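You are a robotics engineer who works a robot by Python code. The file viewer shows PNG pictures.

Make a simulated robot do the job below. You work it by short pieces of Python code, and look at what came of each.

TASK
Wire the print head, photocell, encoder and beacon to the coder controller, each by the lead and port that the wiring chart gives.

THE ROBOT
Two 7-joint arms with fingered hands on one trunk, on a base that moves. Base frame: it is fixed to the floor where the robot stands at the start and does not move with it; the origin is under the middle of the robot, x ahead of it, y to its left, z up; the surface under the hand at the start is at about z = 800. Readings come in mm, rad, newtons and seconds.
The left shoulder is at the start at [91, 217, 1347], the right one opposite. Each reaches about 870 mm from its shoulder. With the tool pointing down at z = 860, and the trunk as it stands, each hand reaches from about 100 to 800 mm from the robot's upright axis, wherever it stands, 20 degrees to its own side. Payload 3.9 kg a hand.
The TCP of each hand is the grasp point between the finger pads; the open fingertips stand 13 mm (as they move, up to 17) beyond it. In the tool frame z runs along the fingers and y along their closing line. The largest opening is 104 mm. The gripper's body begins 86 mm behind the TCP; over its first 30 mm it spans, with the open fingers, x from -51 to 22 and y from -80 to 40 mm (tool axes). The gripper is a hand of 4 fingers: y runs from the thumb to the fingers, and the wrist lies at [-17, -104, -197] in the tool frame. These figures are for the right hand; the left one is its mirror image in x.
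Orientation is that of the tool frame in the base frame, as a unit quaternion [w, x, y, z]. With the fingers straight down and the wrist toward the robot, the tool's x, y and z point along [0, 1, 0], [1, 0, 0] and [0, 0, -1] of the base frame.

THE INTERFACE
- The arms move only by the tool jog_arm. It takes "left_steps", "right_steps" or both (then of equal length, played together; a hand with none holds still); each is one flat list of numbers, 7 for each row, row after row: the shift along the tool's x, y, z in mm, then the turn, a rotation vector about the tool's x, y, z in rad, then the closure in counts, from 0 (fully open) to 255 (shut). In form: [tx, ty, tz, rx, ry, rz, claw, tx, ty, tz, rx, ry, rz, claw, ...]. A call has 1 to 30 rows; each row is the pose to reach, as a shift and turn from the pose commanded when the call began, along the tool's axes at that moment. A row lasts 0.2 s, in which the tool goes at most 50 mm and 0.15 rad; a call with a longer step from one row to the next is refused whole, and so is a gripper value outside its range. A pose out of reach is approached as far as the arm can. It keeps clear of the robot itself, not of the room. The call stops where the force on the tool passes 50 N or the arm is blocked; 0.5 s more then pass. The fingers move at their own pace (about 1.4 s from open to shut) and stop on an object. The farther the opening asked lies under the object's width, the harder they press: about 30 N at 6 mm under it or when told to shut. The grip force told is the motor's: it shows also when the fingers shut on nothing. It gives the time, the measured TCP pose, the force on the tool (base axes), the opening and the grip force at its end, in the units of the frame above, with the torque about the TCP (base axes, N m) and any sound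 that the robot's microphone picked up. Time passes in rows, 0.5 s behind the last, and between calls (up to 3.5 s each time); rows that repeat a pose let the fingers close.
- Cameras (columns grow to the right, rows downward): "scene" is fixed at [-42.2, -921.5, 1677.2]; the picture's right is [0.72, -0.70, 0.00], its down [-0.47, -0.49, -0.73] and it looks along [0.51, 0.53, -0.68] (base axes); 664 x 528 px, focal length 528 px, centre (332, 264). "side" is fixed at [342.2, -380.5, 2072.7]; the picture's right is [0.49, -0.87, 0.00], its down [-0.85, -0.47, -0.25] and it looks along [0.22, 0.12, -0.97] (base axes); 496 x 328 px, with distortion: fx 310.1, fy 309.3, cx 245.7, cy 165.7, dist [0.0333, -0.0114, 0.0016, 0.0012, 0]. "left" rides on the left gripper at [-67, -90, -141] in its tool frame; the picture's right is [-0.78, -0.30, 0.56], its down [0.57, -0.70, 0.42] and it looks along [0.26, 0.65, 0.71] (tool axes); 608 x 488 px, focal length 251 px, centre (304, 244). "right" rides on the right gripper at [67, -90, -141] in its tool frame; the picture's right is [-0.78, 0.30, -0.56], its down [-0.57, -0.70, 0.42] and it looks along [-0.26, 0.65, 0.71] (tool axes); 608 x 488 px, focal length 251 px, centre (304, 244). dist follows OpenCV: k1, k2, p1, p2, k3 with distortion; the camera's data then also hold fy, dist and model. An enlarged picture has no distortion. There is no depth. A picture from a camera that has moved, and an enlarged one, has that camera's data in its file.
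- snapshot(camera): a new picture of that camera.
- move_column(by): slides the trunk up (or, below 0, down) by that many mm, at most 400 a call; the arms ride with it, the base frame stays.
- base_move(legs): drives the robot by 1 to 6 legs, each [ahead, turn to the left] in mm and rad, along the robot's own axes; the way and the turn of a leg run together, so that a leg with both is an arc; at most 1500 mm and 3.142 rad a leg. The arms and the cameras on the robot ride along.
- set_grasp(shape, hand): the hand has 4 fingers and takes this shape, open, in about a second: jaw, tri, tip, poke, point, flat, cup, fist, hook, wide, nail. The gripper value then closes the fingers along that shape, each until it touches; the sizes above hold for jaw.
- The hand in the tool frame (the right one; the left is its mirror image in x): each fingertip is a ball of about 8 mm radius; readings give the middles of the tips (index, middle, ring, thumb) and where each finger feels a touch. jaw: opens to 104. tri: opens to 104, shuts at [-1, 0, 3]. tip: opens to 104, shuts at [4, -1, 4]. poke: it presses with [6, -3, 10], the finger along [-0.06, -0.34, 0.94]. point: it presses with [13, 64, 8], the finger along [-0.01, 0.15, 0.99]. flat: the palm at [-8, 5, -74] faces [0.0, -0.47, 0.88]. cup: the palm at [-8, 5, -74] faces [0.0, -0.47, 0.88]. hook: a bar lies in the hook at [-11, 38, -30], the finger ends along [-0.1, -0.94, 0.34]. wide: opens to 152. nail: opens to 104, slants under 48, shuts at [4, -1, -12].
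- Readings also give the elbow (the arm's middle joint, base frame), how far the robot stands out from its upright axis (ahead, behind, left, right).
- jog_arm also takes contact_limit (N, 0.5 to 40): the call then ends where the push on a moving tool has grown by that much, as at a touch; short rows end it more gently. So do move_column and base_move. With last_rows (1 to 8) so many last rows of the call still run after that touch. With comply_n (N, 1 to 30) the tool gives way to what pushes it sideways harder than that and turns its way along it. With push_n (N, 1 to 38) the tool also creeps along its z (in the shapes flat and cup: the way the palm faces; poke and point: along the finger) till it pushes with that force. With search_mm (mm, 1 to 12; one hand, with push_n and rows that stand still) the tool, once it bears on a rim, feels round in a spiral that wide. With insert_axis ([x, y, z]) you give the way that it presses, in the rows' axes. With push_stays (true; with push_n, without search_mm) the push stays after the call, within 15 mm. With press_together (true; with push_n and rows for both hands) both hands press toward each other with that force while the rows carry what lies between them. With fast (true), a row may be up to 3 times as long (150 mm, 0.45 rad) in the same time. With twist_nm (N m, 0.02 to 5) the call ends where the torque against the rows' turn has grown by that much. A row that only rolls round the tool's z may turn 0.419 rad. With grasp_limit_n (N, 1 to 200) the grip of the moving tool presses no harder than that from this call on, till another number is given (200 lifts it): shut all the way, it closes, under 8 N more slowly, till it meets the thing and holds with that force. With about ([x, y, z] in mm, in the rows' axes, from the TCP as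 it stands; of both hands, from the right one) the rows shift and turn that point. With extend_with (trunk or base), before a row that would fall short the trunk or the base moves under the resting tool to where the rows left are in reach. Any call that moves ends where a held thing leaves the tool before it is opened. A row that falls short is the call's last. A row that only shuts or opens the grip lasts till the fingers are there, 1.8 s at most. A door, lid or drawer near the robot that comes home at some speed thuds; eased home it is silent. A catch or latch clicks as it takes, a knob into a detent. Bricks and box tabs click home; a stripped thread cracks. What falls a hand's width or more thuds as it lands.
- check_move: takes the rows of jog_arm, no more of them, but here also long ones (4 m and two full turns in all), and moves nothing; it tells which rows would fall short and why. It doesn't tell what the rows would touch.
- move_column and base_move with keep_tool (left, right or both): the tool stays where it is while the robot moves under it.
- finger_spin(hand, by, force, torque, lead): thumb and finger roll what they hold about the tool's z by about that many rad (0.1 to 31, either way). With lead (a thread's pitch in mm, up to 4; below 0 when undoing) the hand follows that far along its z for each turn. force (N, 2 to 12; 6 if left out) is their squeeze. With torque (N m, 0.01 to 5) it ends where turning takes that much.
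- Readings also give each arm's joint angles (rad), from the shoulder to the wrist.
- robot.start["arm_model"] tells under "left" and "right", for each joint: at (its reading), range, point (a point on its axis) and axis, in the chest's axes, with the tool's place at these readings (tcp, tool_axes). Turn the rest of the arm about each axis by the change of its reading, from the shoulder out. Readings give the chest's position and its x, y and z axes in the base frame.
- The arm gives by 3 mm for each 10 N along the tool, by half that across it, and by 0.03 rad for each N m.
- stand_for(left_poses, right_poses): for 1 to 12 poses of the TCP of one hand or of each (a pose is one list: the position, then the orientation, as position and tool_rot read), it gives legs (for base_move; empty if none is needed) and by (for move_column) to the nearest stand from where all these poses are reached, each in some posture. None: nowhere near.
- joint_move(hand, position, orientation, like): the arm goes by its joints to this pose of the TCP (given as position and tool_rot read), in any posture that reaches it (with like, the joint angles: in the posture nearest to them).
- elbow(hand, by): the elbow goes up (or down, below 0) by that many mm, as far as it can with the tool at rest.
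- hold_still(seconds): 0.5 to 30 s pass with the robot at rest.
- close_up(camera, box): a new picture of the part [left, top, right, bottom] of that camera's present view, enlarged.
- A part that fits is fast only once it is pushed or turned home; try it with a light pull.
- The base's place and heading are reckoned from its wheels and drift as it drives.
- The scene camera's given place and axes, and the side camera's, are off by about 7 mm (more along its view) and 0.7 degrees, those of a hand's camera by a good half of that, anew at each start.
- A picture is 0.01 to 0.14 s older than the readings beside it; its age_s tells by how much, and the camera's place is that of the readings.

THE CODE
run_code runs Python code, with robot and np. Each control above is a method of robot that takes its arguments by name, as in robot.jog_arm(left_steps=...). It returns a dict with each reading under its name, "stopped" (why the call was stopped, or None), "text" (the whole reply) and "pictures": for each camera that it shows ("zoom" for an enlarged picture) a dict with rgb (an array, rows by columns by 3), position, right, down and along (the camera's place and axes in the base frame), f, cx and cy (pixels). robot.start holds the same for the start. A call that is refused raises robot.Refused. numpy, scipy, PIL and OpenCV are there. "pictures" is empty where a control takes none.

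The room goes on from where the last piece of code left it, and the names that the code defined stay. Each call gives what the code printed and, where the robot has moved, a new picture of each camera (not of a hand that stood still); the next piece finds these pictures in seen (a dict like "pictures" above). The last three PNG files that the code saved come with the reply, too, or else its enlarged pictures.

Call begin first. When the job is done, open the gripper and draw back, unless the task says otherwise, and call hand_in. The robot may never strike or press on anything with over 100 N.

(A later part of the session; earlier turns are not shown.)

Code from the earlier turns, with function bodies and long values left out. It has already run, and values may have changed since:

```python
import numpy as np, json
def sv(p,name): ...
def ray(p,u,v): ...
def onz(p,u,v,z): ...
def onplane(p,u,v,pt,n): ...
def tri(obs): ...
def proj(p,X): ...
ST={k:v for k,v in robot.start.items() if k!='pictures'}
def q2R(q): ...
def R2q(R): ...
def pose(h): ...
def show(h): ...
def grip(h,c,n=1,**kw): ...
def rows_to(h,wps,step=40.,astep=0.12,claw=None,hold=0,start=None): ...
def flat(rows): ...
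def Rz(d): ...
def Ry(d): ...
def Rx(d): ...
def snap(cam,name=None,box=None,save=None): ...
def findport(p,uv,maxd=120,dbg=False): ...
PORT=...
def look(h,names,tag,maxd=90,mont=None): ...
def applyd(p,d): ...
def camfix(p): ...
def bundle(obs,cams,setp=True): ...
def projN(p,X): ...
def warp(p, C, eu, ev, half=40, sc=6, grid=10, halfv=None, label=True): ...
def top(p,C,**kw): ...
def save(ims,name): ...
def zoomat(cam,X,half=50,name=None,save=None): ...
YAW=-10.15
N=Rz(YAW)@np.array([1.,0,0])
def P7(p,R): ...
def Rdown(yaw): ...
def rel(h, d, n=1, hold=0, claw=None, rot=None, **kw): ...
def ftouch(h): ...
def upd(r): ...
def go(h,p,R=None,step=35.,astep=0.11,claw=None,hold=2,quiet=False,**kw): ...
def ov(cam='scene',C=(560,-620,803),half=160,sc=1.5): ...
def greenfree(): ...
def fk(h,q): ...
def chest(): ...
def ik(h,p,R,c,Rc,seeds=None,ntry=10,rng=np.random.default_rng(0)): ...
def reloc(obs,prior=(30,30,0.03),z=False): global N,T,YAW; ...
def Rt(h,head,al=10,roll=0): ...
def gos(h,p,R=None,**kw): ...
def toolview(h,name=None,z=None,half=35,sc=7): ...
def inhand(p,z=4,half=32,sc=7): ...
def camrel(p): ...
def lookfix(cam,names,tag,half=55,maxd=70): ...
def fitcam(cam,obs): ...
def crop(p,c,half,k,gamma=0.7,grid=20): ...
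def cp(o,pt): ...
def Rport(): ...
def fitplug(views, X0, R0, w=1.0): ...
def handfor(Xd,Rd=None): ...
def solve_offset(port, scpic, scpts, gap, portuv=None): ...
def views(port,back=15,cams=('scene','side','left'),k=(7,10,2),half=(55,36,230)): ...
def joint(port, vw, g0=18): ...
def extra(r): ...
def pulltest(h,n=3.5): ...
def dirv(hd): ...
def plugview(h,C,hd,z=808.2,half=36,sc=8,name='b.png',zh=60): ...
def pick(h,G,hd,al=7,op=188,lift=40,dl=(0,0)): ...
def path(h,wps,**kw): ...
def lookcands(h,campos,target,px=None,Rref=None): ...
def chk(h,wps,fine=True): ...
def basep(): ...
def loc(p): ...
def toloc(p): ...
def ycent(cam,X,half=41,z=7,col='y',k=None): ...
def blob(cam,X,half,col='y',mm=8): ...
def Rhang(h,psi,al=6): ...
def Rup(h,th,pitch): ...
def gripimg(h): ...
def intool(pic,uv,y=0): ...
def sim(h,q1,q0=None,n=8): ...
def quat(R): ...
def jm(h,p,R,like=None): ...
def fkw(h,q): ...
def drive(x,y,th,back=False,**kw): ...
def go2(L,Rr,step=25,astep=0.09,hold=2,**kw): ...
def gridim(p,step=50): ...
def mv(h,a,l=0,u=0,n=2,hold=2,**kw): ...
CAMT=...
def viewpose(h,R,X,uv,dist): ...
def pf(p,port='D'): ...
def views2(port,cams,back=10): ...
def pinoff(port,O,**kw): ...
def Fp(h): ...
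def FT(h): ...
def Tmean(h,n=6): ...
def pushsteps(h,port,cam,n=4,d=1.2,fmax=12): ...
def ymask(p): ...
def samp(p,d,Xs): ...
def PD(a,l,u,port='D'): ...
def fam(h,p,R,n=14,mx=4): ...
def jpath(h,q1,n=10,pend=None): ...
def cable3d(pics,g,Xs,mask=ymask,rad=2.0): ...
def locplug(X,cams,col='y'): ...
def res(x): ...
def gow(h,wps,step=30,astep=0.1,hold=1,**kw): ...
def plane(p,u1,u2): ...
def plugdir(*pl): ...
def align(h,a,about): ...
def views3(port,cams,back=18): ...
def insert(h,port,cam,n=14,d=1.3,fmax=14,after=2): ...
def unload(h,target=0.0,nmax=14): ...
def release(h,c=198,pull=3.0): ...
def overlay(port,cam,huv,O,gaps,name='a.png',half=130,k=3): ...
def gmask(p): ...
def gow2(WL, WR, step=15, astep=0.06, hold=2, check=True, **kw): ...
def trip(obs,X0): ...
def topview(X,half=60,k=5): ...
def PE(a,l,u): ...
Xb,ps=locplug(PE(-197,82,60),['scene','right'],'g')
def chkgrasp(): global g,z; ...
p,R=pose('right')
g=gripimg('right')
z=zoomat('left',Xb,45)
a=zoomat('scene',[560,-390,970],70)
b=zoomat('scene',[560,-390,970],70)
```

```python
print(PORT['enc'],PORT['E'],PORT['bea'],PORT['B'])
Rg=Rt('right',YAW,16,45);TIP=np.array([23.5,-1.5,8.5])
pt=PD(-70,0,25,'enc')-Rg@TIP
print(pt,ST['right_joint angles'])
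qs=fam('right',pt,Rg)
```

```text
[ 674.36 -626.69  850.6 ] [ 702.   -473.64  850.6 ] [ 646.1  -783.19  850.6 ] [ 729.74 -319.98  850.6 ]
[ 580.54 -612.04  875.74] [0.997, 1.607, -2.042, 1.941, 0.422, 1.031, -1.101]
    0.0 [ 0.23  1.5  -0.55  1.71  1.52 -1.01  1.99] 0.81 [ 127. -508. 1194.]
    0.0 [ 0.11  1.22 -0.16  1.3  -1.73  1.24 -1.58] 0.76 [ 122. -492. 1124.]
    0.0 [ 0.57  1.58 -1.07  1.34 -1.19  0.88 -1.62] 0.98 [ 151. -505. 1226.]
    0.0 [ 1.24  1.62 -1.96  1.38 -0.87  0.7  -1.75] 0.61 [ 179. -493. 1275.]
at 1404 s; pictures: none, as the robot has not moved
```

```python
for q in qs[2:4]:
    print(q);sim('right',q)
```

```text
[ 0.57  1.58 -1.07  1.34 -1.19  0.88 -1.62]
0.0 [ 431. -221.  912.] plug [-0.15 -0.12 -0.98] z [ 0.74  0.65 -0.19] wrist [ 357. -425.  966.] elb [ 165. -500. 1248.]
0.12 [ 438. -225.  911.] plug [ 0.09 -0.27 -0.96] z [ 0.67  0.73 -0.14] wrist [ 381. -430.  981.] elb [ 164. -500. 1245.]
0.25 [ 446. -236.  907.] plug [ 0.32 -0.38 -0.87] z [ 0.59  0.8  -0.13] wrist [ 402. -436.  997.] elb [ 163. -501. 1241.]
0.38 [ 455. -254.  899.] plug [ 0.52 -0.45 -0.72] z [ 0.51  0.85 -0.16] wrist [ 418. -443. 1012.] elb [ 162. -501. 1238.]
0.5 [ 468. -280.  890.] plug [ 0.7  -0.48 -0.54] z [ 0.43  0.88 -0.22] wrist [ 432. -452. 1027.] elb [ 160. -502. 1235.]
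0.62 [ 483. -314.  881.] plug [ 0.82 -0.46 -0.33] z [ 0.36  0.88 -0.32] wrist [ 443. -464. 1042.] elb [ 158. -502. 1233.]
0.75 [ 499. -355.  875.] plug [ 0.9  -0.41 -0.13] z [ 0.32  0.84 -0.43] wrist [ 451. -478. 1055.] elb [ 156. -503. 1230.]
0.88 [ 516. -405.  873.] plug [ 0.95 -0.32  0.05] z [ 0.29  0.78 -0.56] wrist [ 457. -496. 1068.] elb [ 154. -503. 1228.]
1.0 [ 531. -461.  876.] plug [ 0.96 -0.21  0.2 ] z [ 0.28  0.68 -0.68] wrist [ 460. -516. 1080.] elb [ 151. -504. 1226.]
[ 1.24  1.62 -1.96  1.38 -0.87  0.7  -1.75]
0.0 [ 431. -221.  912.] plug [-0.15 -0.12 -0.98] z [ 0.74  0.65 -0.19] wrist [ 357. -425.  966.] elb [ 165. -500. 1248.]
0.12 [ 438. -235.  903.] plug [ 0.06 -0.3  -0.95] z [ 0.69  0.7  -0.18] wrist [ 377. -436.  980.] elb [ 167. -499. 1251.]
0.25 [ 446. -253.  894.] plug [ 0.26 -0.43 -0.86] z [ 0.63  0.75 -0.19] wrist [ 394. -446.  994.] elb [ 169. -498. 1255.]
0.38 [ 457. -277.  884.] plug [ 0.46 -0.53 -0.72] z [ 0.57  0.79 -0.22] wrist [ 409. -456. 1009.] elb [ 171. -497. 1258.]
0.5 [ 469. -305.  876.] plug [ 0.63 -0.57 -0.53] z [ 0.5   0.82 -0.28] wrist [ 422. -466. 1023.] elb [ 172. -496. 1261.]
0.62 [ 483. -338.  870.] plug [ 0.77 -0.55 -0.33] z [ 0.43  0.83 -0.36] wrist [ 434. -477. 1037.] elb [ 174. -495. 1265.]
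0.75 [ 499. -375.  868.] plug [ 0.87 -0.48 -0.13] z [ 0.37  0.81 -0.46] wrist [ 444. -489. 1052.] elb [ 176. -494. 1268.]
0.88 [ 515. -416.  869.] plug [ 0.93 -0.36  0.05] z [ 0.32  0.76 -0.57] wrist [ 453. -502. 1066.] elb [ 177. -493. 1272.]
1.0 [ 531. -461.  876.] plug [ 0.96 -0.21  0.2 ] z [ 0.28  0.68 -0.68] wrist [ 460. -516. 1080.] elb [ 178. -493. 1275.]
at 1404 s; pictures: none, as the robot has not moved
```

```python
W=jpath('right',qs[2],10,(pt,Rg))
W=[(p_+[0,0,15*np.sin(np.pi*(i+1)/10)],R_) for i,(p_,R_) in enumerate(W)]
r=gow('right',W,step=20,astep=0.08,hold=2)
print(ST['right_touch'])
for hd_,al_ in [(-50,33),(-45,30),(-40,35),(-55,38)]:
    R_=Rup('left',YAW+hd_,al_)
    for dist in (300,340):
        p_,c_=viewpose('left',R_,PORT['enc']-N*20,(420,200),dist)
        print(hd_,al_,dist,p_.round(),pf(p_,'enc'),pf(c_,'enc'),chk('left',[(p_,R_)])[:60])
```

```text
right p [ 580.4 -612.3  876. ] x [ 0.91 -0.37  0.19] z [ 0.39  0.62 -0.68] F [0.4, -0.4, 0.0] T [0.01, 0.01, 0.02] gap 5.0 gf 15.1 stop None
   q [1.312, 1.62, -2.051, 1.389, -0.85, 0.681, -1.754] ['time_s: 1411.1']
[[7.1, 4.9, 4.0], [-11.4, 6.2, 0.6], None, [0.5, -8.0, 2.0]]
-50 33 300 [ 699. -457.  890.] [ -6. 171.  40.] [-155.  245.  109.] every row is in reach
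-50 33 340 [ 687. -422.  905.] [-24. 204.  54.] [-173.  277.  124.] every row is in reach
-45 30 300 [ 686. -456.  897.] [-19. 170.  46.] [-171.  228.  123.] every row is in reach
-45 30 340 [ 671. -422.  913.] [-39. 200.  63.] [-192.  258.  140.] every row is in reach
-40 35 300 [ 669. -451.  886.] [-37. 172.  36.] [-198.  220.   99.] left hand would fall short: row 10 (row 10: the arm would me
-40 35 340 [ 651. -418.  899.] [-60. 201.  49.] [-222.  249.  113.] left hand would fall short: row 10 (row 10: the arm would me
-55 38 300 [ 712. -459.  880.] [  7. 172.  29.] [-138.  262.   85.] every row is in reach
-55 38 340 [ 703. -422.  891.] [ -8. 207.  40.] [-154.  297.   96.] every row is in reach
at 1411 s; pictures: scene, right, side
```

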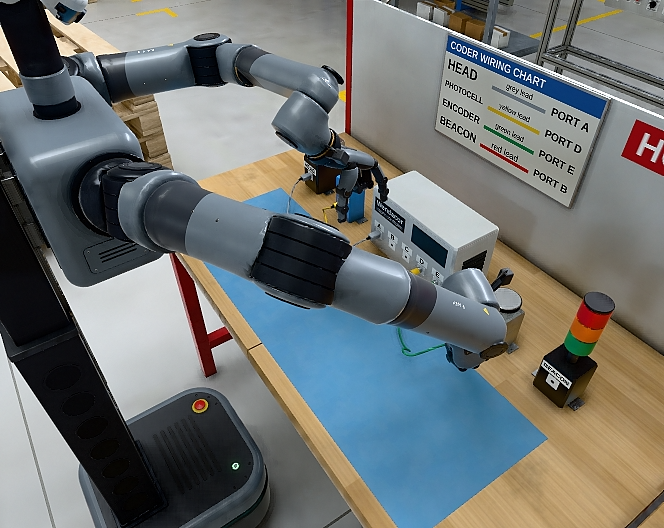

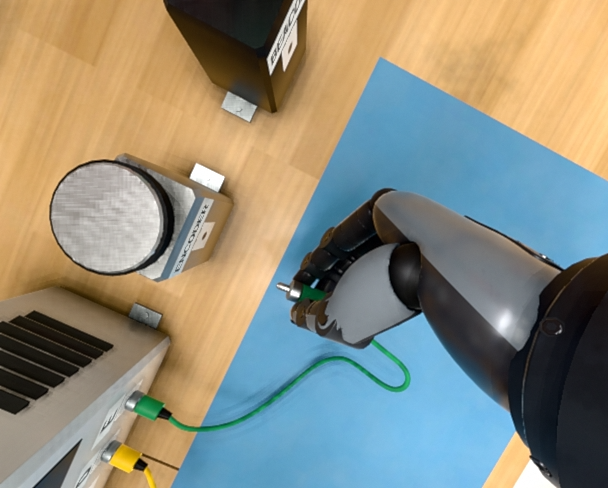

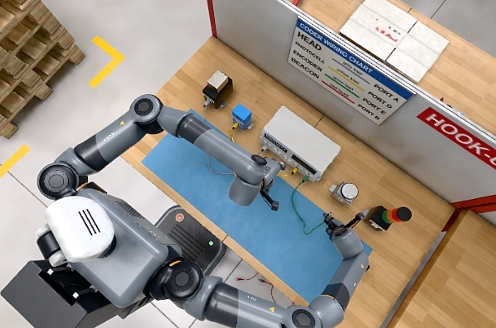

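```python
RL=Rup('left',YAW-52,33);pLv=PD(-115,150,85,'enc')
print(chk('left',[(pLv+[0,0,90],RL),(pLv,RL)]))
r=grip('left',150,n=1)
r=gow('left',[(pLv+[0,0,90],RL),(pLv,RL)],step=25,hold=1,contact_limit=5)
r=gos('right',PD(-48,0,0,'enc')-Rg@TIP,Rg,step=10,hold=3)
zl=zoomat('left',PORT['enc']-N*50,35);g=gripimg('right')
save([gridim(zl),gridim(g)],'a.png')
```

```text
every row is in reach
left p [ 589.4 -458.2  933.4] x [ 0.89  0.46 -0.  ] z [ 0.25 -0.48 -0.84] F [0.1, 0.3, 0.5] T [-0.02, -0.03, -0.02] gap 42.8 gf 0.0 stop None
   q [0.96, 0.124, -1.058, 1.358, -2.852, 0.536, -2.494] ['time_s: 1420.8']
right p [ 601.2 -615.6  851. ] x [ 0.91 -0.37  0.19] z [ 0.4   0.62 -0.68] F [-0.2, 0.1, 0.3] T [0.0, -0.03, -0.05] gap 5.1 gf 14.7 stop None
at 1422 s; pictures: scene, right, left, side, a.png
```

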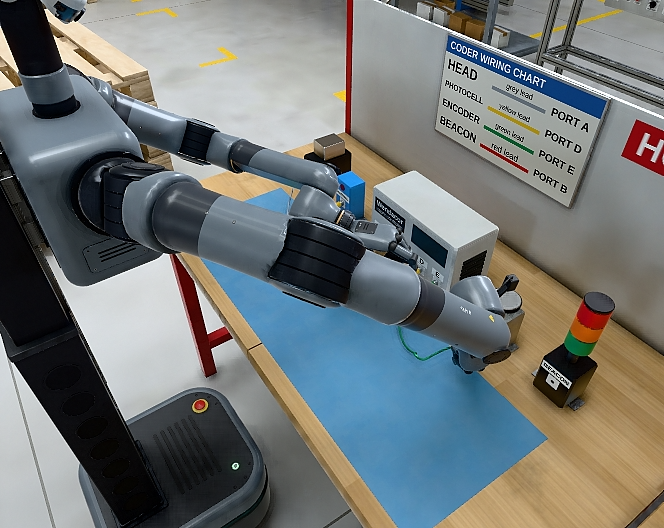

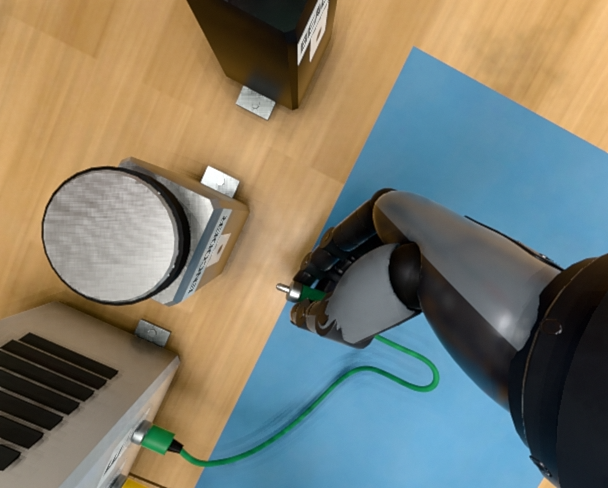

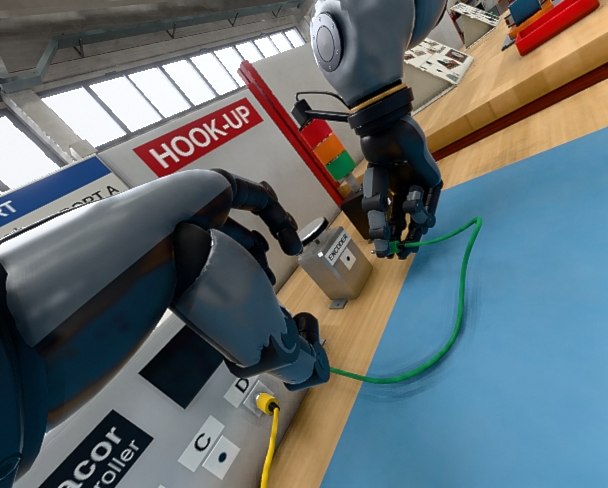

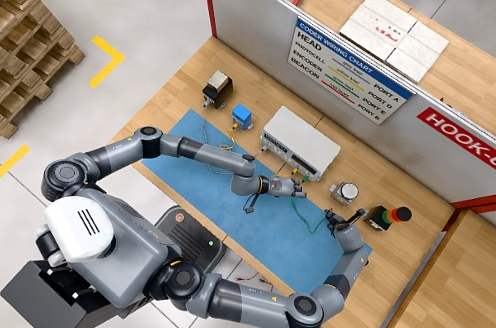

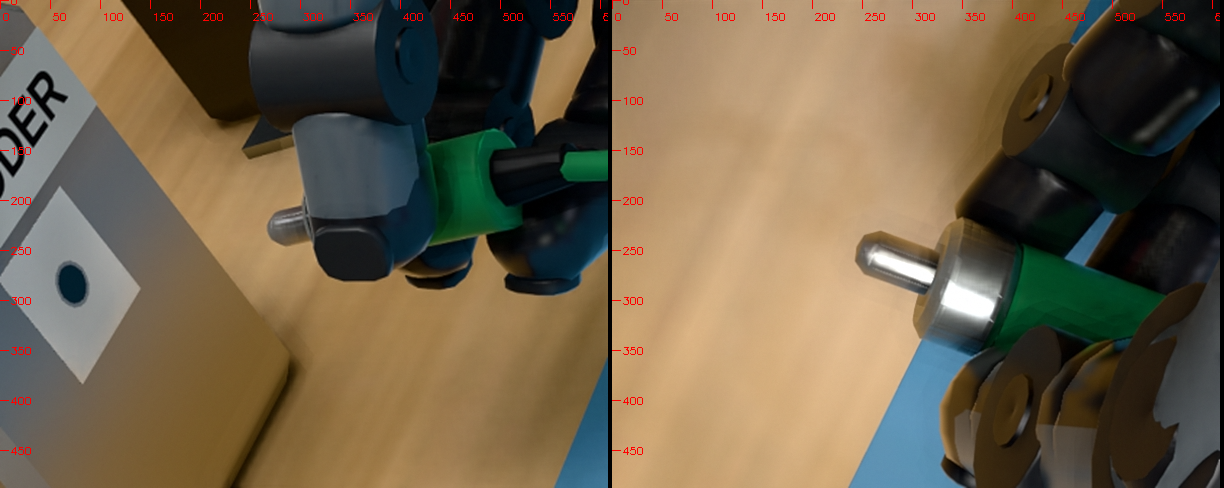

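```python
a=plugdir(plane(zl,(268,230),(560,166)),plane(g,(244,254),(398,297)))
print(intool(g,(244,254),-1.5))
```

```text
dir (ahead,left,up) [0.98 0.13 0.12] deg left,up [7.3 7.1]
[22.19 -1.5  16.06]
at 1422 s; pictures: none, as the robot has not moved
```

```python
r=align('right',a,[23,-2,9])
zl=zoomat('left',PORT['enc']-N*50,35);g=gripimg('right')
save([gridim(zl),gridim(g)],'a.png')
zs=zoomat('side',PORT['enc']-N*40,41);save([gridim(zs)],'b.png')
```

```text
right p [ 603.3 -613.8  855.4] x [ 0.87 -0.48  0.08] z [ 0.39  0.59 -0.71] F [0.3, 0.3, -1.5] T [-0.02, 0.0, -0.01] gap 5.4 gf 15.4 stop None
    right_mean force: [-0.45, -0.18, -0.05]
    right_touch: [[7.0, 4.7, 3.8], [-11.7, 4.7, 1.5], -, [-0.7, -9.6, 1.6]]
at 1424 s; pictures: scene, right, side, a.png, b.png
```

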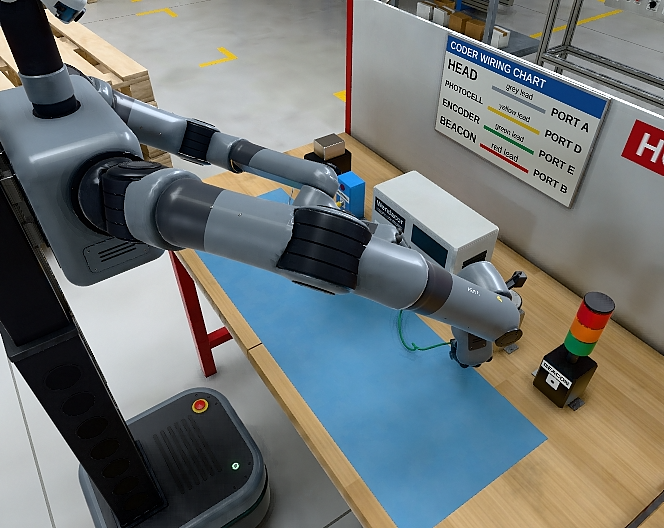

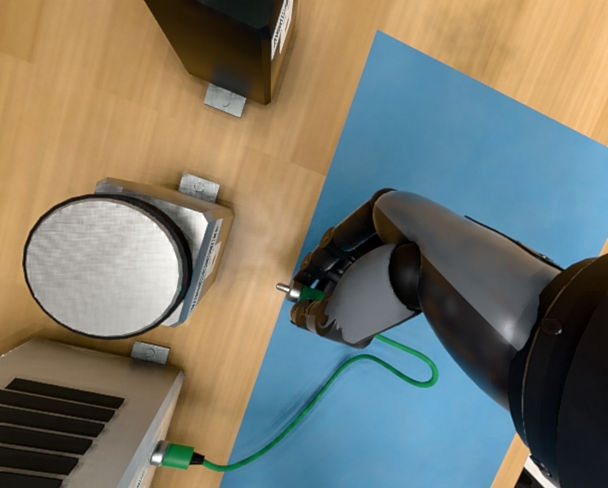

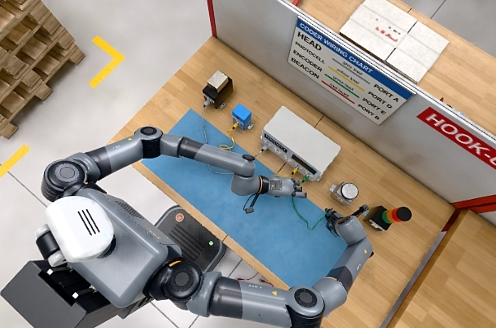

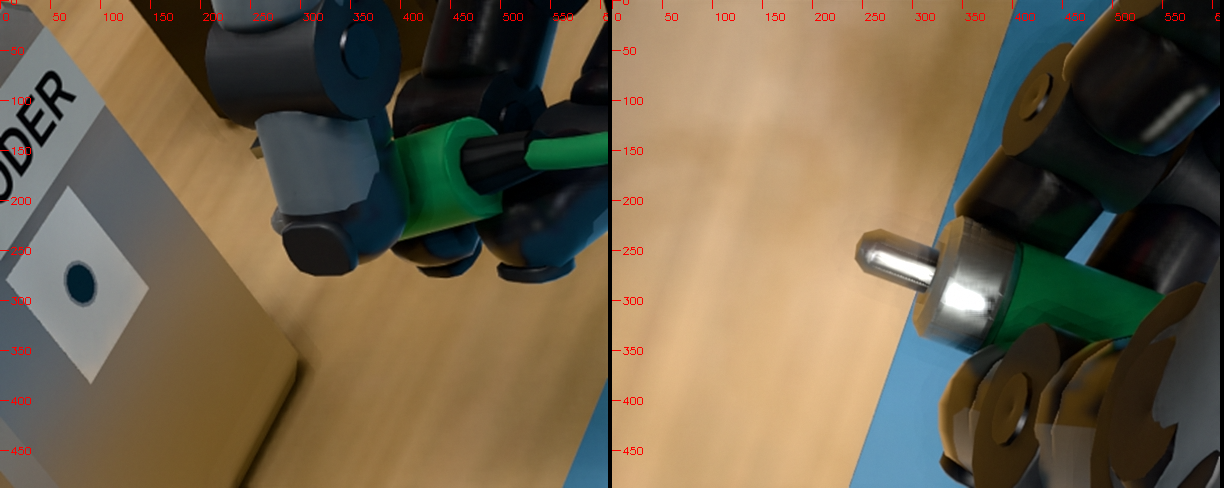

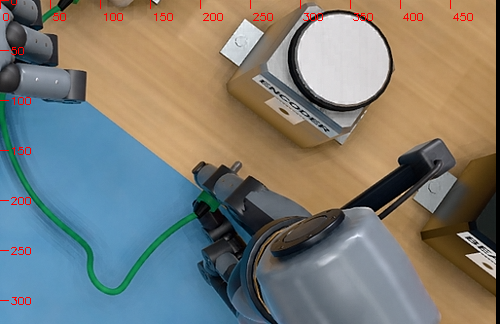

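```python
print(pf(camfix(zl)['position'],'enc'))
X=PORT['enc']-N*15
res=[]
for hd_ in (-65,-75,-85,-95):
  for al_ in (10,20,30,40):
    for uv in ((250,120),(330,130),(200,110),(360,200)):
      for dist in (270,320):
        R_=Rup('left',YAW+hd_,al_);p_,c_=viewpose('left',R_,X,uv,dist)
        a_=pf(p_,'enc');b_=pf(c_,'enc')
        if a_[0]<-70 and a_[2]>35 and b_[0]>-165:
            res.append((hd_,al_,uv,dist,a_,b_,p_,R_))
print(len(res))
for x in res:
    print(x[:6],chk('left',[(x[6],x[7])])[:30])
```

```text
[-252.  227.  148.]
0
at 1424 s; pictures: none, as the robot has not moved
```

```python
c0,Rc0=CAMT['left']
for hd_ in (-70,-85,-100,-115):
  for al_ in (10,25,40):
    for roll in (0,):
        R_=Rup('left',YAW+hd_,al_);p_=PD(-85,130,75,'enc');cam=p_+R_@c0
        d=(R_@Rc0).T@(X-cam);uv=(304+251*d[0]/d[2],244+251*d[1]/d[2])
        print(hd_,al_,pf(cam,'enc'),np.round(uv),chk('left',[(p_,R_)])[:50])
```

```text
-70 10 [-187.  213.  198.] [304. 241.] left hand would fall short: row 4, 5 (row 4: joint
-70 25 [-196.  240.  165.] [323. 267.] left hand would fall short: row 4 (row 4: the arm 
-70 40 [-203.  257.  125.] [341. 294.] every row is in reach
-85 10 [-162.  237.  198.] [284. 262.] left hand would fall short: row 4, 5, 6, 7 (row 4:
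-85 25 [-164.  265.  165.] [302. 286.] every row is in reach
-85 40 [-166.  283.  125.] [318. 312.] every row is in reach
-100 10 [-131.  253.  198.] [267. 286.] left hand would fall short: row 7, 8, 9 (row 7: th
-100 25 [-126.  281.  165.] [283. 308.] left hand would fall short: row 7, 8 (row 7: the a
-100 40 [-123.  299.  125.] [296. 333.] left hand would fall short: row 8 (row 8: the arm 
-115 10 [-98. 261. 198.] [253. 313.] left hand would fall short: row 5, 8, 9, 10, 11 (r
-115 25 [-86. 286. 165.] [265. 334.] left hand would fall short: row 8, 9, 10, 11 (row 
-115 40 [-78. 303. 125.] [275. 358.] left hand would fall short: row 9, 10, 11 (row 9:
at 1424 s; pictures: scene, side
```

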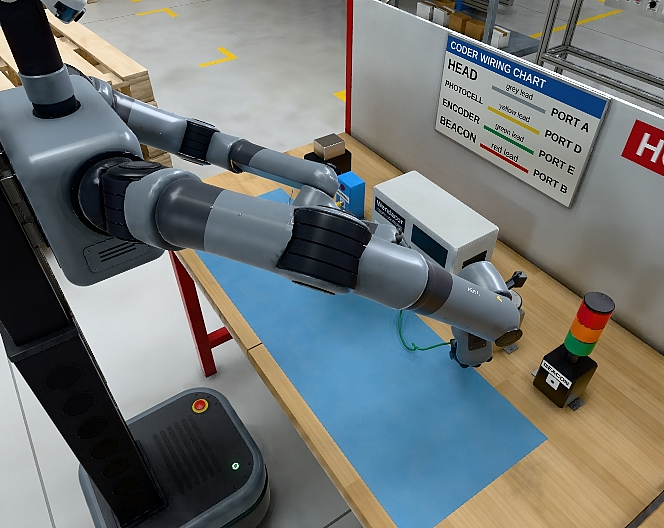

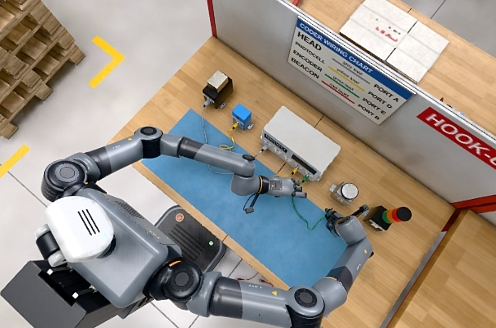

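```python
RL=Rup('left',YAW-85,28);pLv=PD(-75,135,82,'enc')
r=grip('left',30,n=1)
r=gos('left',pLv,RL,step=15,hold=2,contact_limit=4)
zl=zoomat('left',PORT['enc']-N*40,35)
save([gridim(zl)],'a.png')
```

```text
left p [ 621.6 -480.8  932.8] x [ 1.   -0.07 -0.  ] z [-0.04 -0.47 -0.88] F [-0.2, 0.1, 0.4] T [0.01, 0.01, -0.02] gap 91.2 gf 0.1 stop stopped in row 8 (left hand): the arm was blocked (arm near the robot's body); the commanded pose is now the measured one
at 1428 s; pictures: scene, left, side, a.png
```

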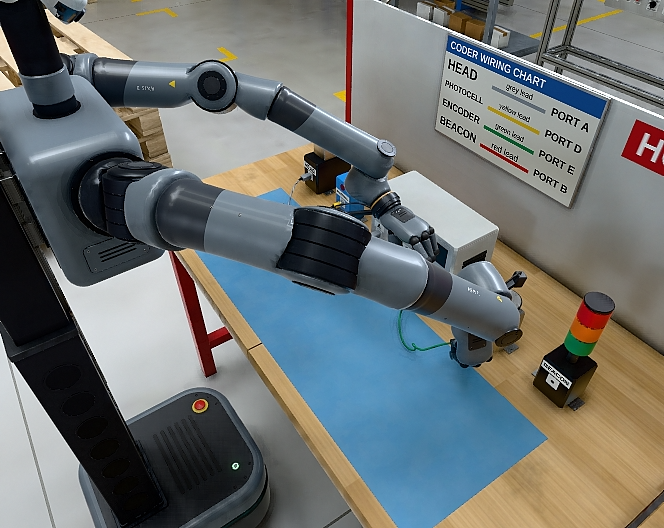

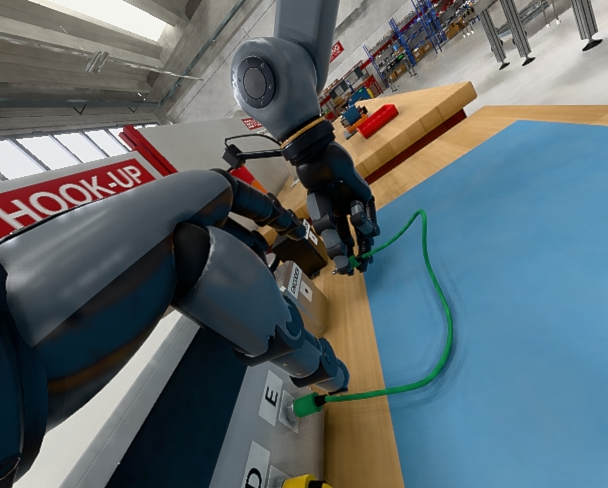

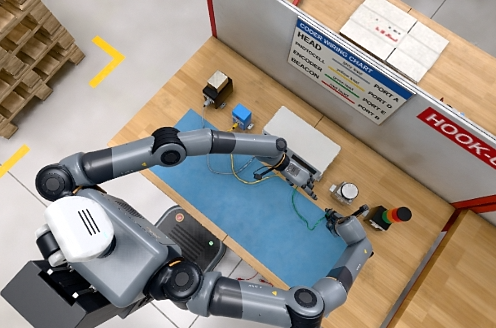

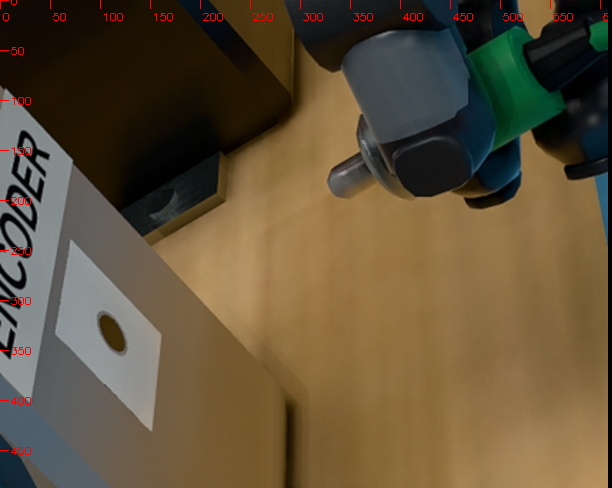

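```python
g=gripimg('right')
a=plugdir(plane(zl,(330,187),(592,37)),plane(g,(244,253),(398,296)))
r=mv('right',14,0,0,n=3,hold=2)
O=views3('enc',['left','side'])
```

```text
dir (ahead,left,up) [1.   0.   0.02] deg left,up [0. 1.]
right p [ 617.4 -613.5  854.2] x [ 0.87 -0.48  0.08] z [ 0.39  0.59 -0.71] F [0.3, -0.2, -0.3] T [0.02, 0.0, -0.02] gap 4.6 gf 15.2 stop None
    right_mean force: [0.29, 0.29, -0.27]
    right_touch: [[6.6, 4.8, 3.5], [-10.6, 5.6, 1.1], -, [-0.7, -8.2, 2.1]]
{'left': (173, 141, 3), 'side': (215, 134, 10)}
at 1429 s; pictures: scene, right, side, a.png, b.png
```

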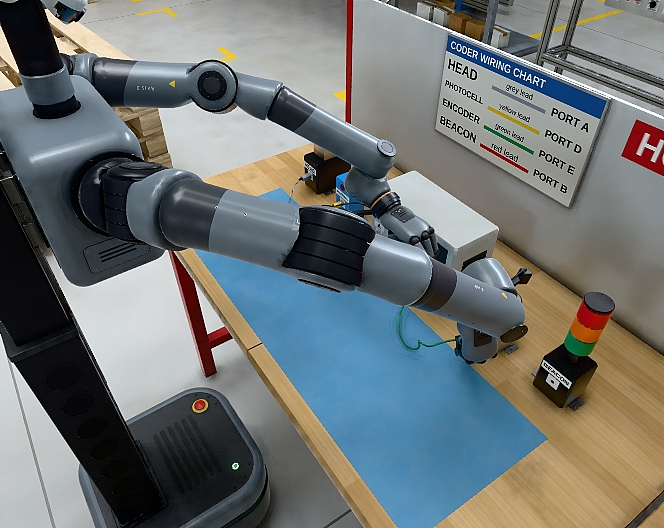

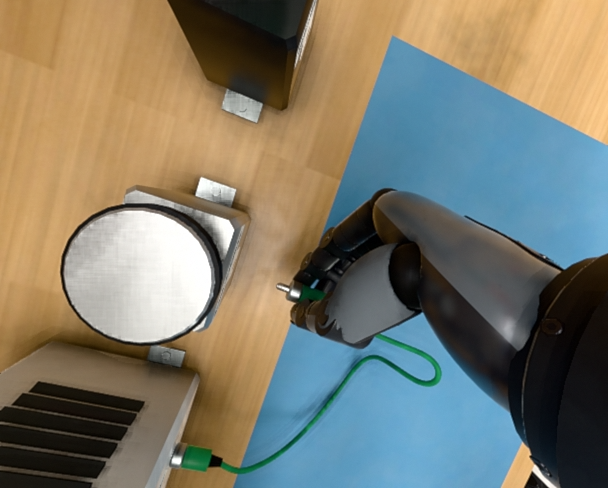

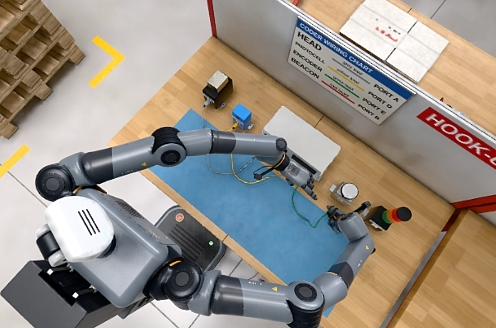

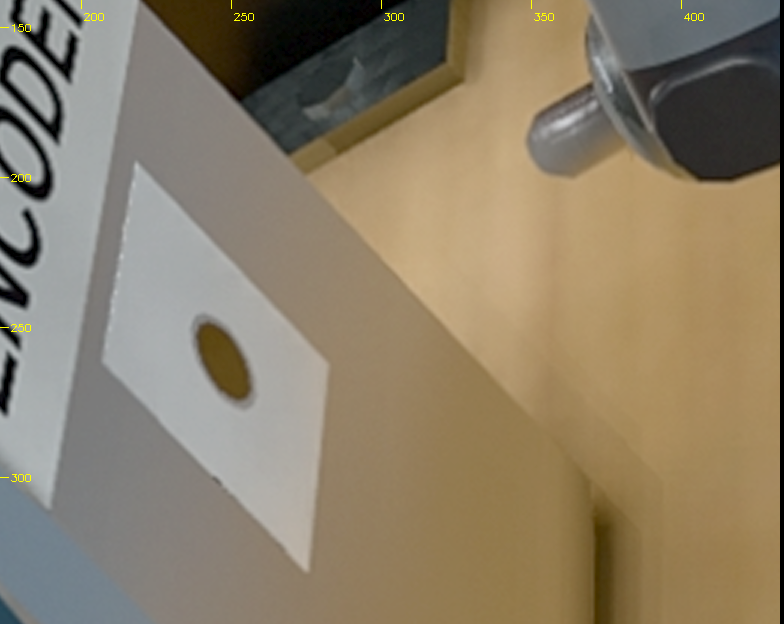

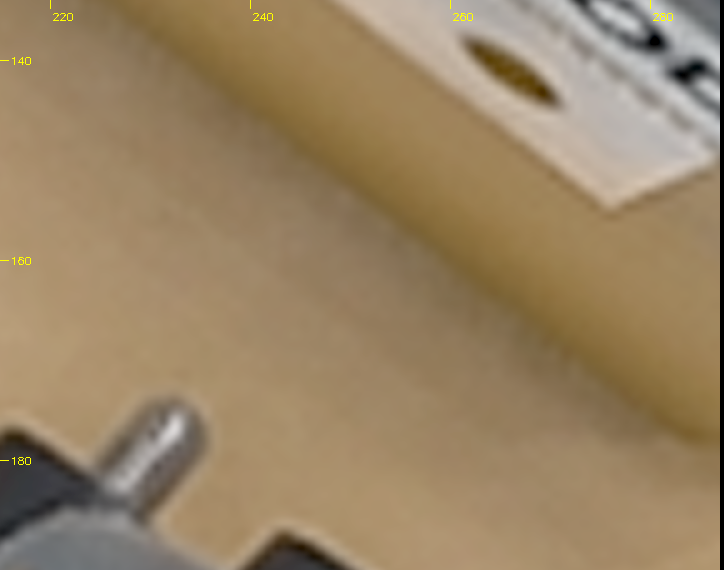

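```python
d=pinoff('enc',O,left=((224,361),(540,152)),side=((513,74),(184,414)));print(d)
```

```text
ahead,left,up [-33.1    4.65   4.45] res [ 0.1 -0.1  0.1 -0.4]
[-33.1    4.65   4.45]
at 1429 s; pictures: none, as the robot has not moved
```

```python
r=mv('right',18,-4.6,-4.4,n=3,hold=3)
O=views3('enc',['left','side'])
```

```text
right p [ 634.1 -624.3  849.9] x [ 0.87 -0.48  0.08] z [ 0.39  0.59 -0.71] F [-0.1, -0.6, -1.0] T [0.0, 0.01, -0.01] gap 4.6 gf 15.7 stop None
    right_mean force: [0.12, -0.07, -0.53]
    right_touch: [[7.0, 5.1, 4.0], [-10.9, 4.9, 1.3], -, [0.3, -8.4, 1.9]]
{'left': (172, 141, 3), 'side': (215, 134, 10)}
at 1430 s; pictures: scene, right, side, a.png, b.png
```

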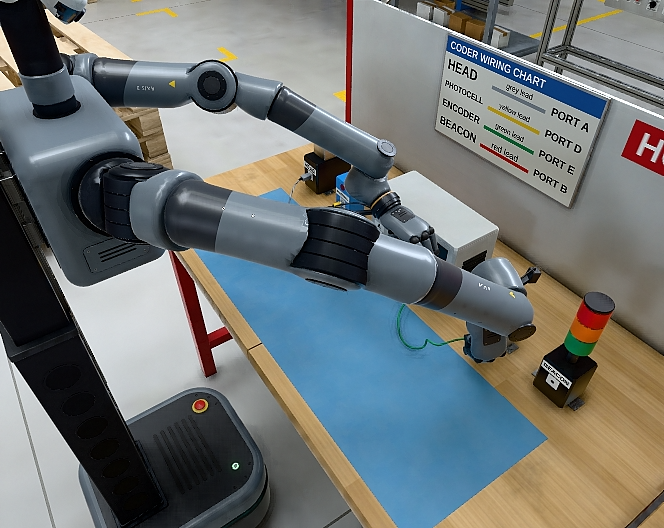

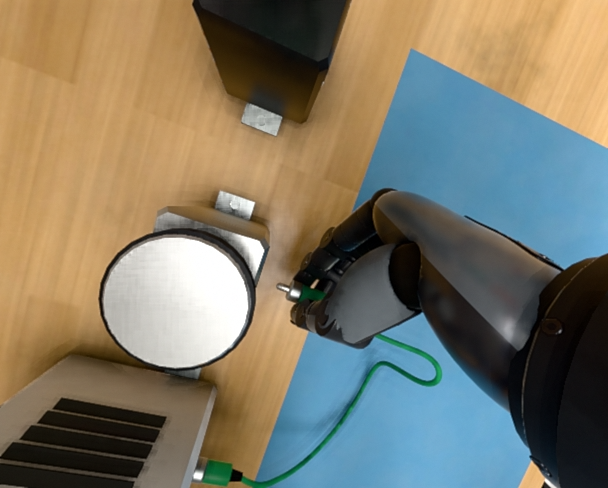

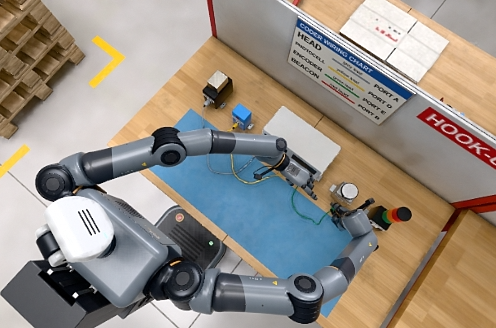

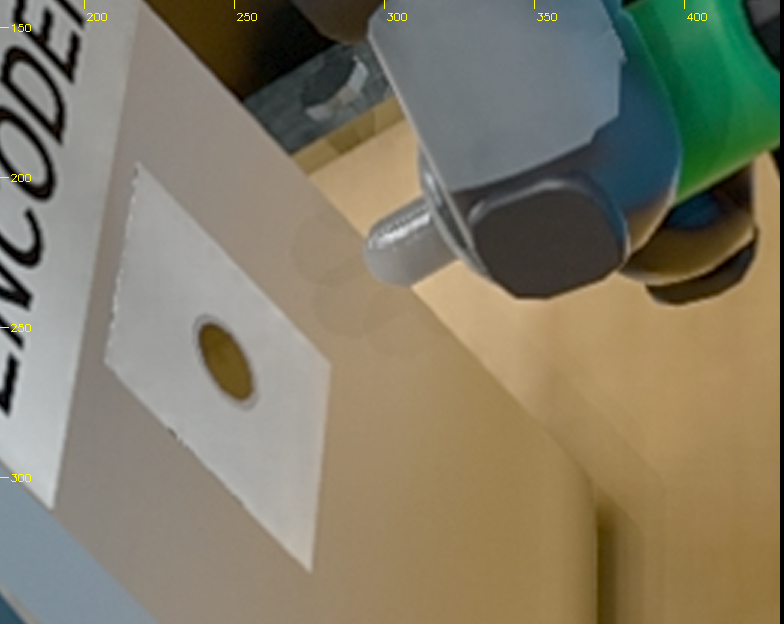

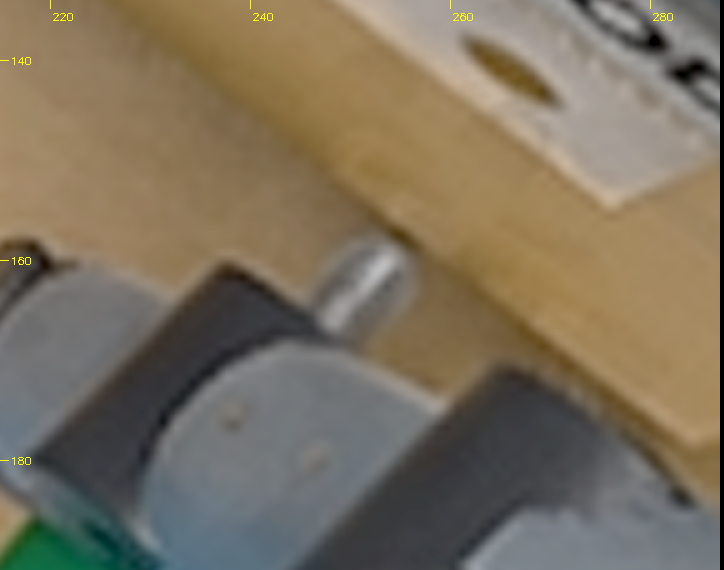

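```python
d=pinoff('enc',O,left=((226,361),(376,263)),side=((512,74),(394,251)))
r=mv('right',-d[0]-5,-d[1],-d[2],n=3,hold=3)
O=views3('enc',['left','side'])
```

```text
ahead,left,up [-14.56  -0.57   0.4 ] res [ 0.1 -0.   0.  -0.2]
right p [ 643.2 -624.9  849.6] x [ 0.87 -0.48  0.08] z [ 0.39  0.59 -0.71] F [0.0, -0.1, 0.1] T [-0.01, 0.0, 0.01] gap 4.6 gf 14.9 stop None
    right_mean force: [0.27, -0.18, -0.42]
    right_touch: [[7.3, 4.9, 3.9], [-10.7, 4.7, 0.8], -, [0.3, -8.4, 1.9]]
{'left': (172, 141, 3), 'side': (215, 134, 10)}
at 1432 s; pictures: scene, right, side, a.png, b.png
```

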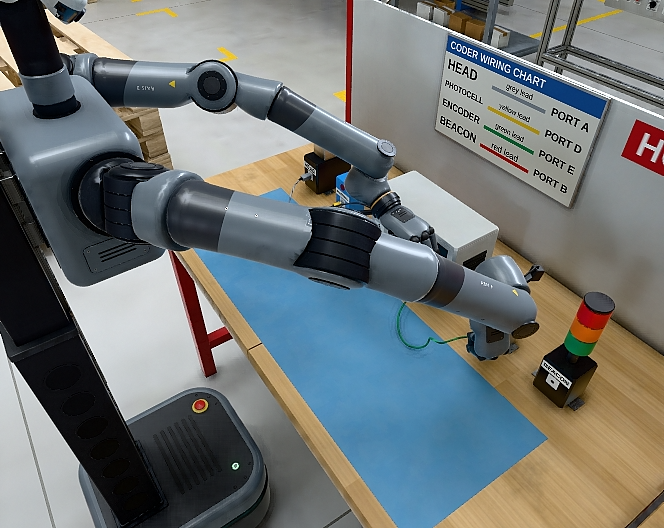

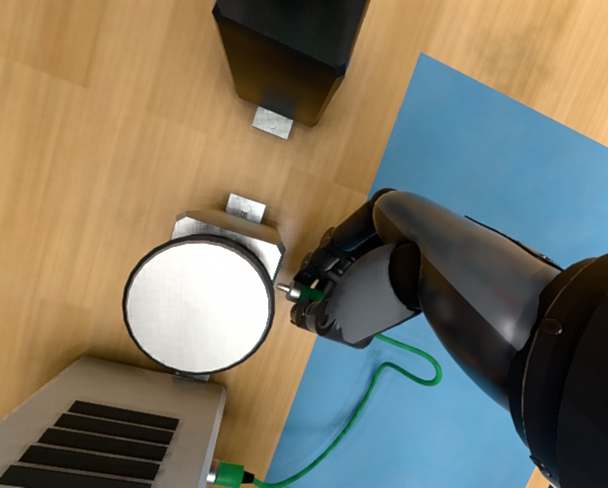

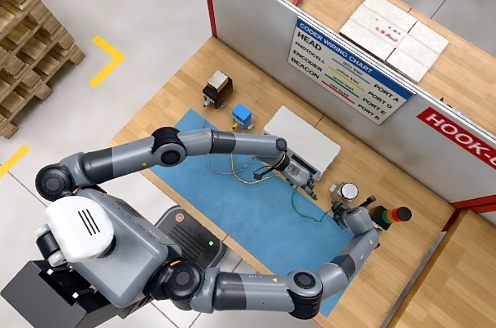

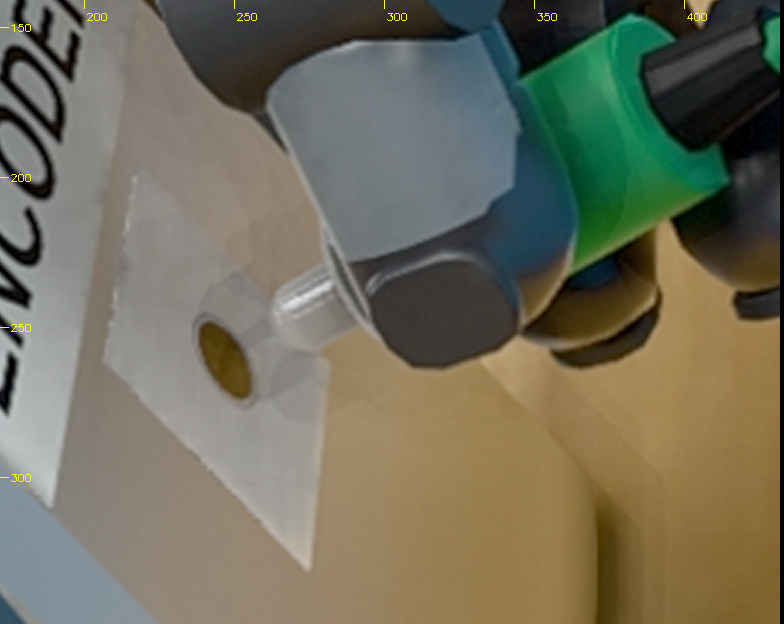

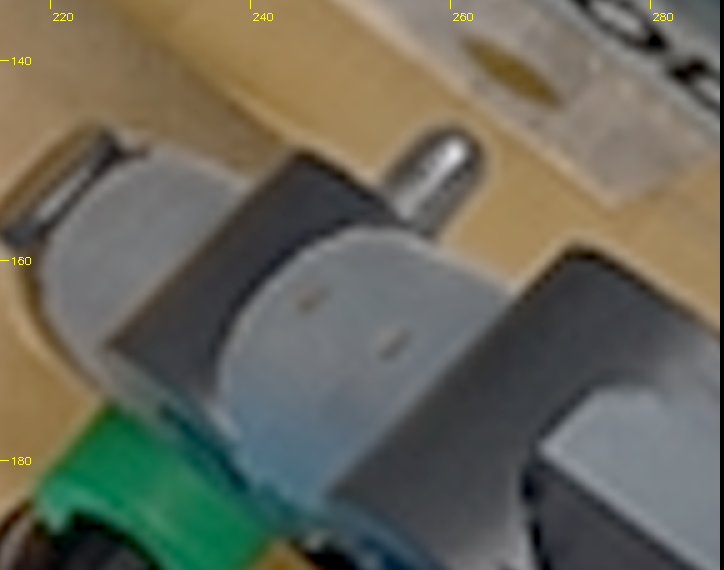

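```python
d=pinoff('enc',O,left=((226,361),(283,327)),side=((512,74),(466,139)))
r=mv('right',-d[0]-2,-d[1],-d[2],n=2,hold=3)
s=insert('right','enc','left',n=6,fmax=10)
```

```text
ahead,left,up [-5.45 -0.11 -0.02] res [-0.  0. -0.  0.]
right p [ 647.6 -625.2  849.7] x [ 0.87 -0.48  0.08] z [ 0.39  0.59 -0.71] F [-0.7, 0.4, -0.3] T [0.02, -0.01, 0.0] gap 4.8 gf 15.4 stop None
    right_mean force: [0.27, 0.06, 0.08]
    right_touch: [[6.9, 5.0, 3.7], [-10.7, 5.4, 0.8], -, [-0.8, -9.6, 1.9]]
0 [0.1 0.1 0. ] [-0.01  0.02  0.01] 3.9 14.8 [4.0, 1.1, None, 2.7]  
1 [-0.   0.1 -0. ] [0.   0.   0.02] 3.1 14.9 [3.6, 2.1, None, 1.9]  
2 [-1.5  0.4  0.3] [ 0.01 -0.02  0.04] 4.0 15.4 [2.8, 1.7, None, 1.7]  
3 [-2.9  0.6 -0.1] [ 0.   -0.01  0.01] 4.0 15.0 [4.1, 1.7, None, 2.2]  
4 [-3.   0.5  0.2] [ 0.02 -0.04  0.02] 4.0 14.7 [4.1, 1.3, None, 1.7]  
5 [-5.   0.3  0.6] [-0.   -0.04  0.03] 4.0 14.7 [3.6, 1.3, None, 2.1]
at 1441 s; pictures: scene, right, side, a.png
```

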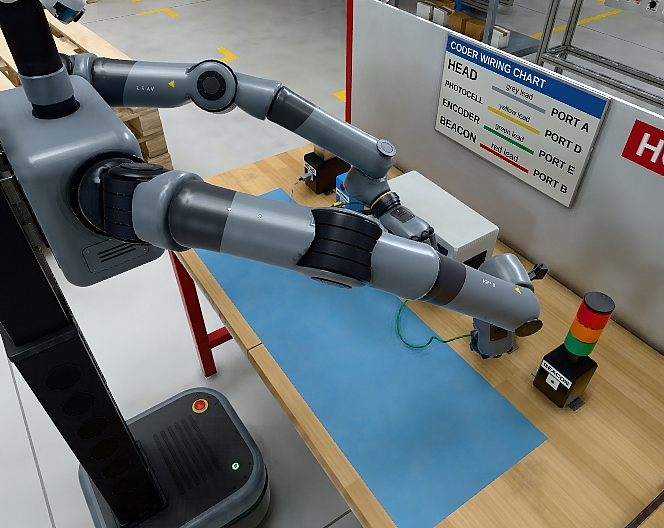

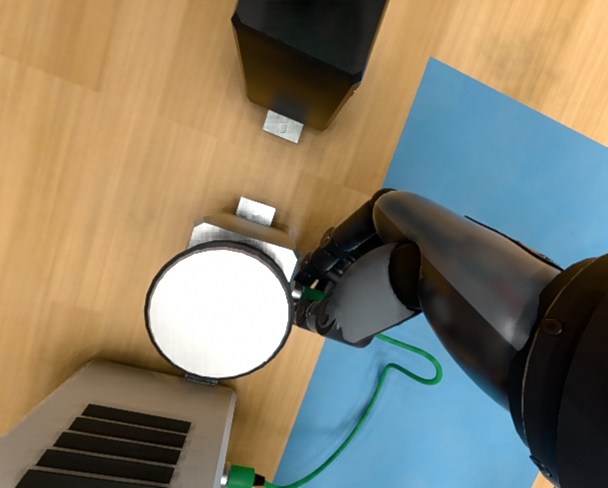

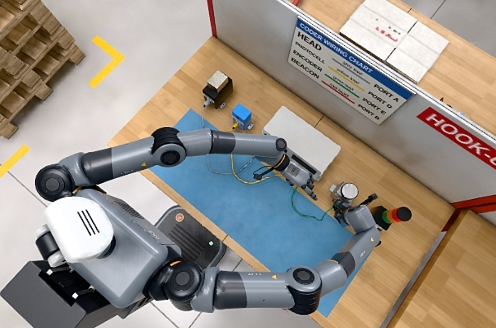

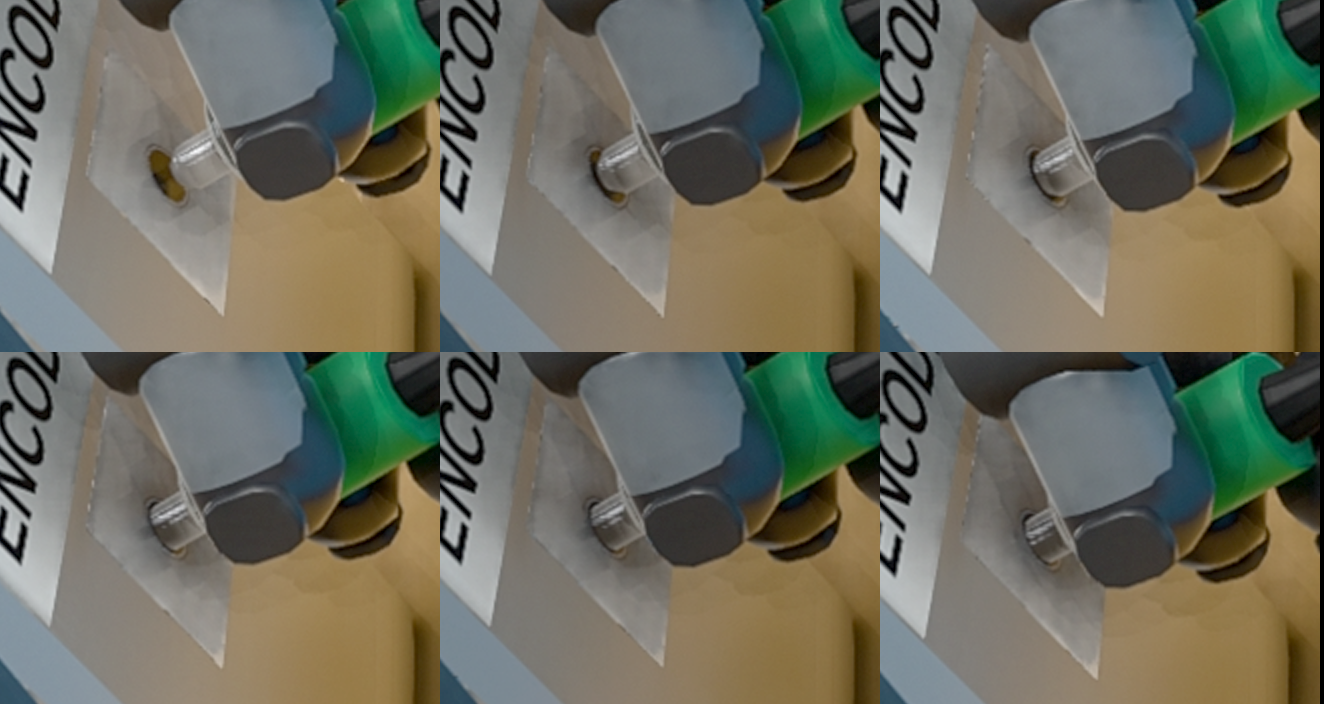

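```python
r=grip('right',255,n=2,grasp_limit_n=22)
s=insert('right','enc','left',n=12,fmax=14,after=3);print(s)
```

```text
0 [-5.5  0.2 -0.1] [-0.01  0.03  0.03] 4.4 21.5 [4.9, 0.8, None, 1.4]  
1 [-6.9  0.5  1. ] [ 0.02 -0.06  0.02] 4.8 22.3 [4.2, 0.9, None, 1.6]  
2 [-8.8  1.9  1.4] [-0.04 -0.03  0.04] 4.8 21.8 [4.5, 0.8, None, 2.4]  
3 [-8.8  1.4  1.3] [0.05 0.01 0.04] 4.8 22.6 [4.2, 0.8, None, 1.8]  
4 [-10.2   1.6   0.4] [-0.02 -0.01  0.01] 4.8 21.8 [4.1, 0.9, None, 2.4]  
5 [-11.7   1.3   0.7] [ 0.03 -0.    0.06] 4.8 22.2 [3.9, 0.4, None, 0.7]  
6 [-9.5 -0.2 -0.1] [ 0.03 -0.04 -0.02] 4.8 21.5 [4.0, 1.0, None, 1.2]  ['heard: snap']
7 [-11.    0.1   0.3] [-0.02 -0.05  0.03] 4.9 22.5 [3.3, 0.8, None, 1.1]  
8 [-11.3  -0.    0.3] [-0.01 -0.02  0.04] 4.9 22.0 [4.2, 0.7, None, 1.0]  
9 [-13.9   0.9   0.2] [-0.02 -0.06  0.07] 5.2 22.5 [3.3, 0.9, None, 0.7]  
True
at 1454 s; pictures: scene, right, side, a.png
```

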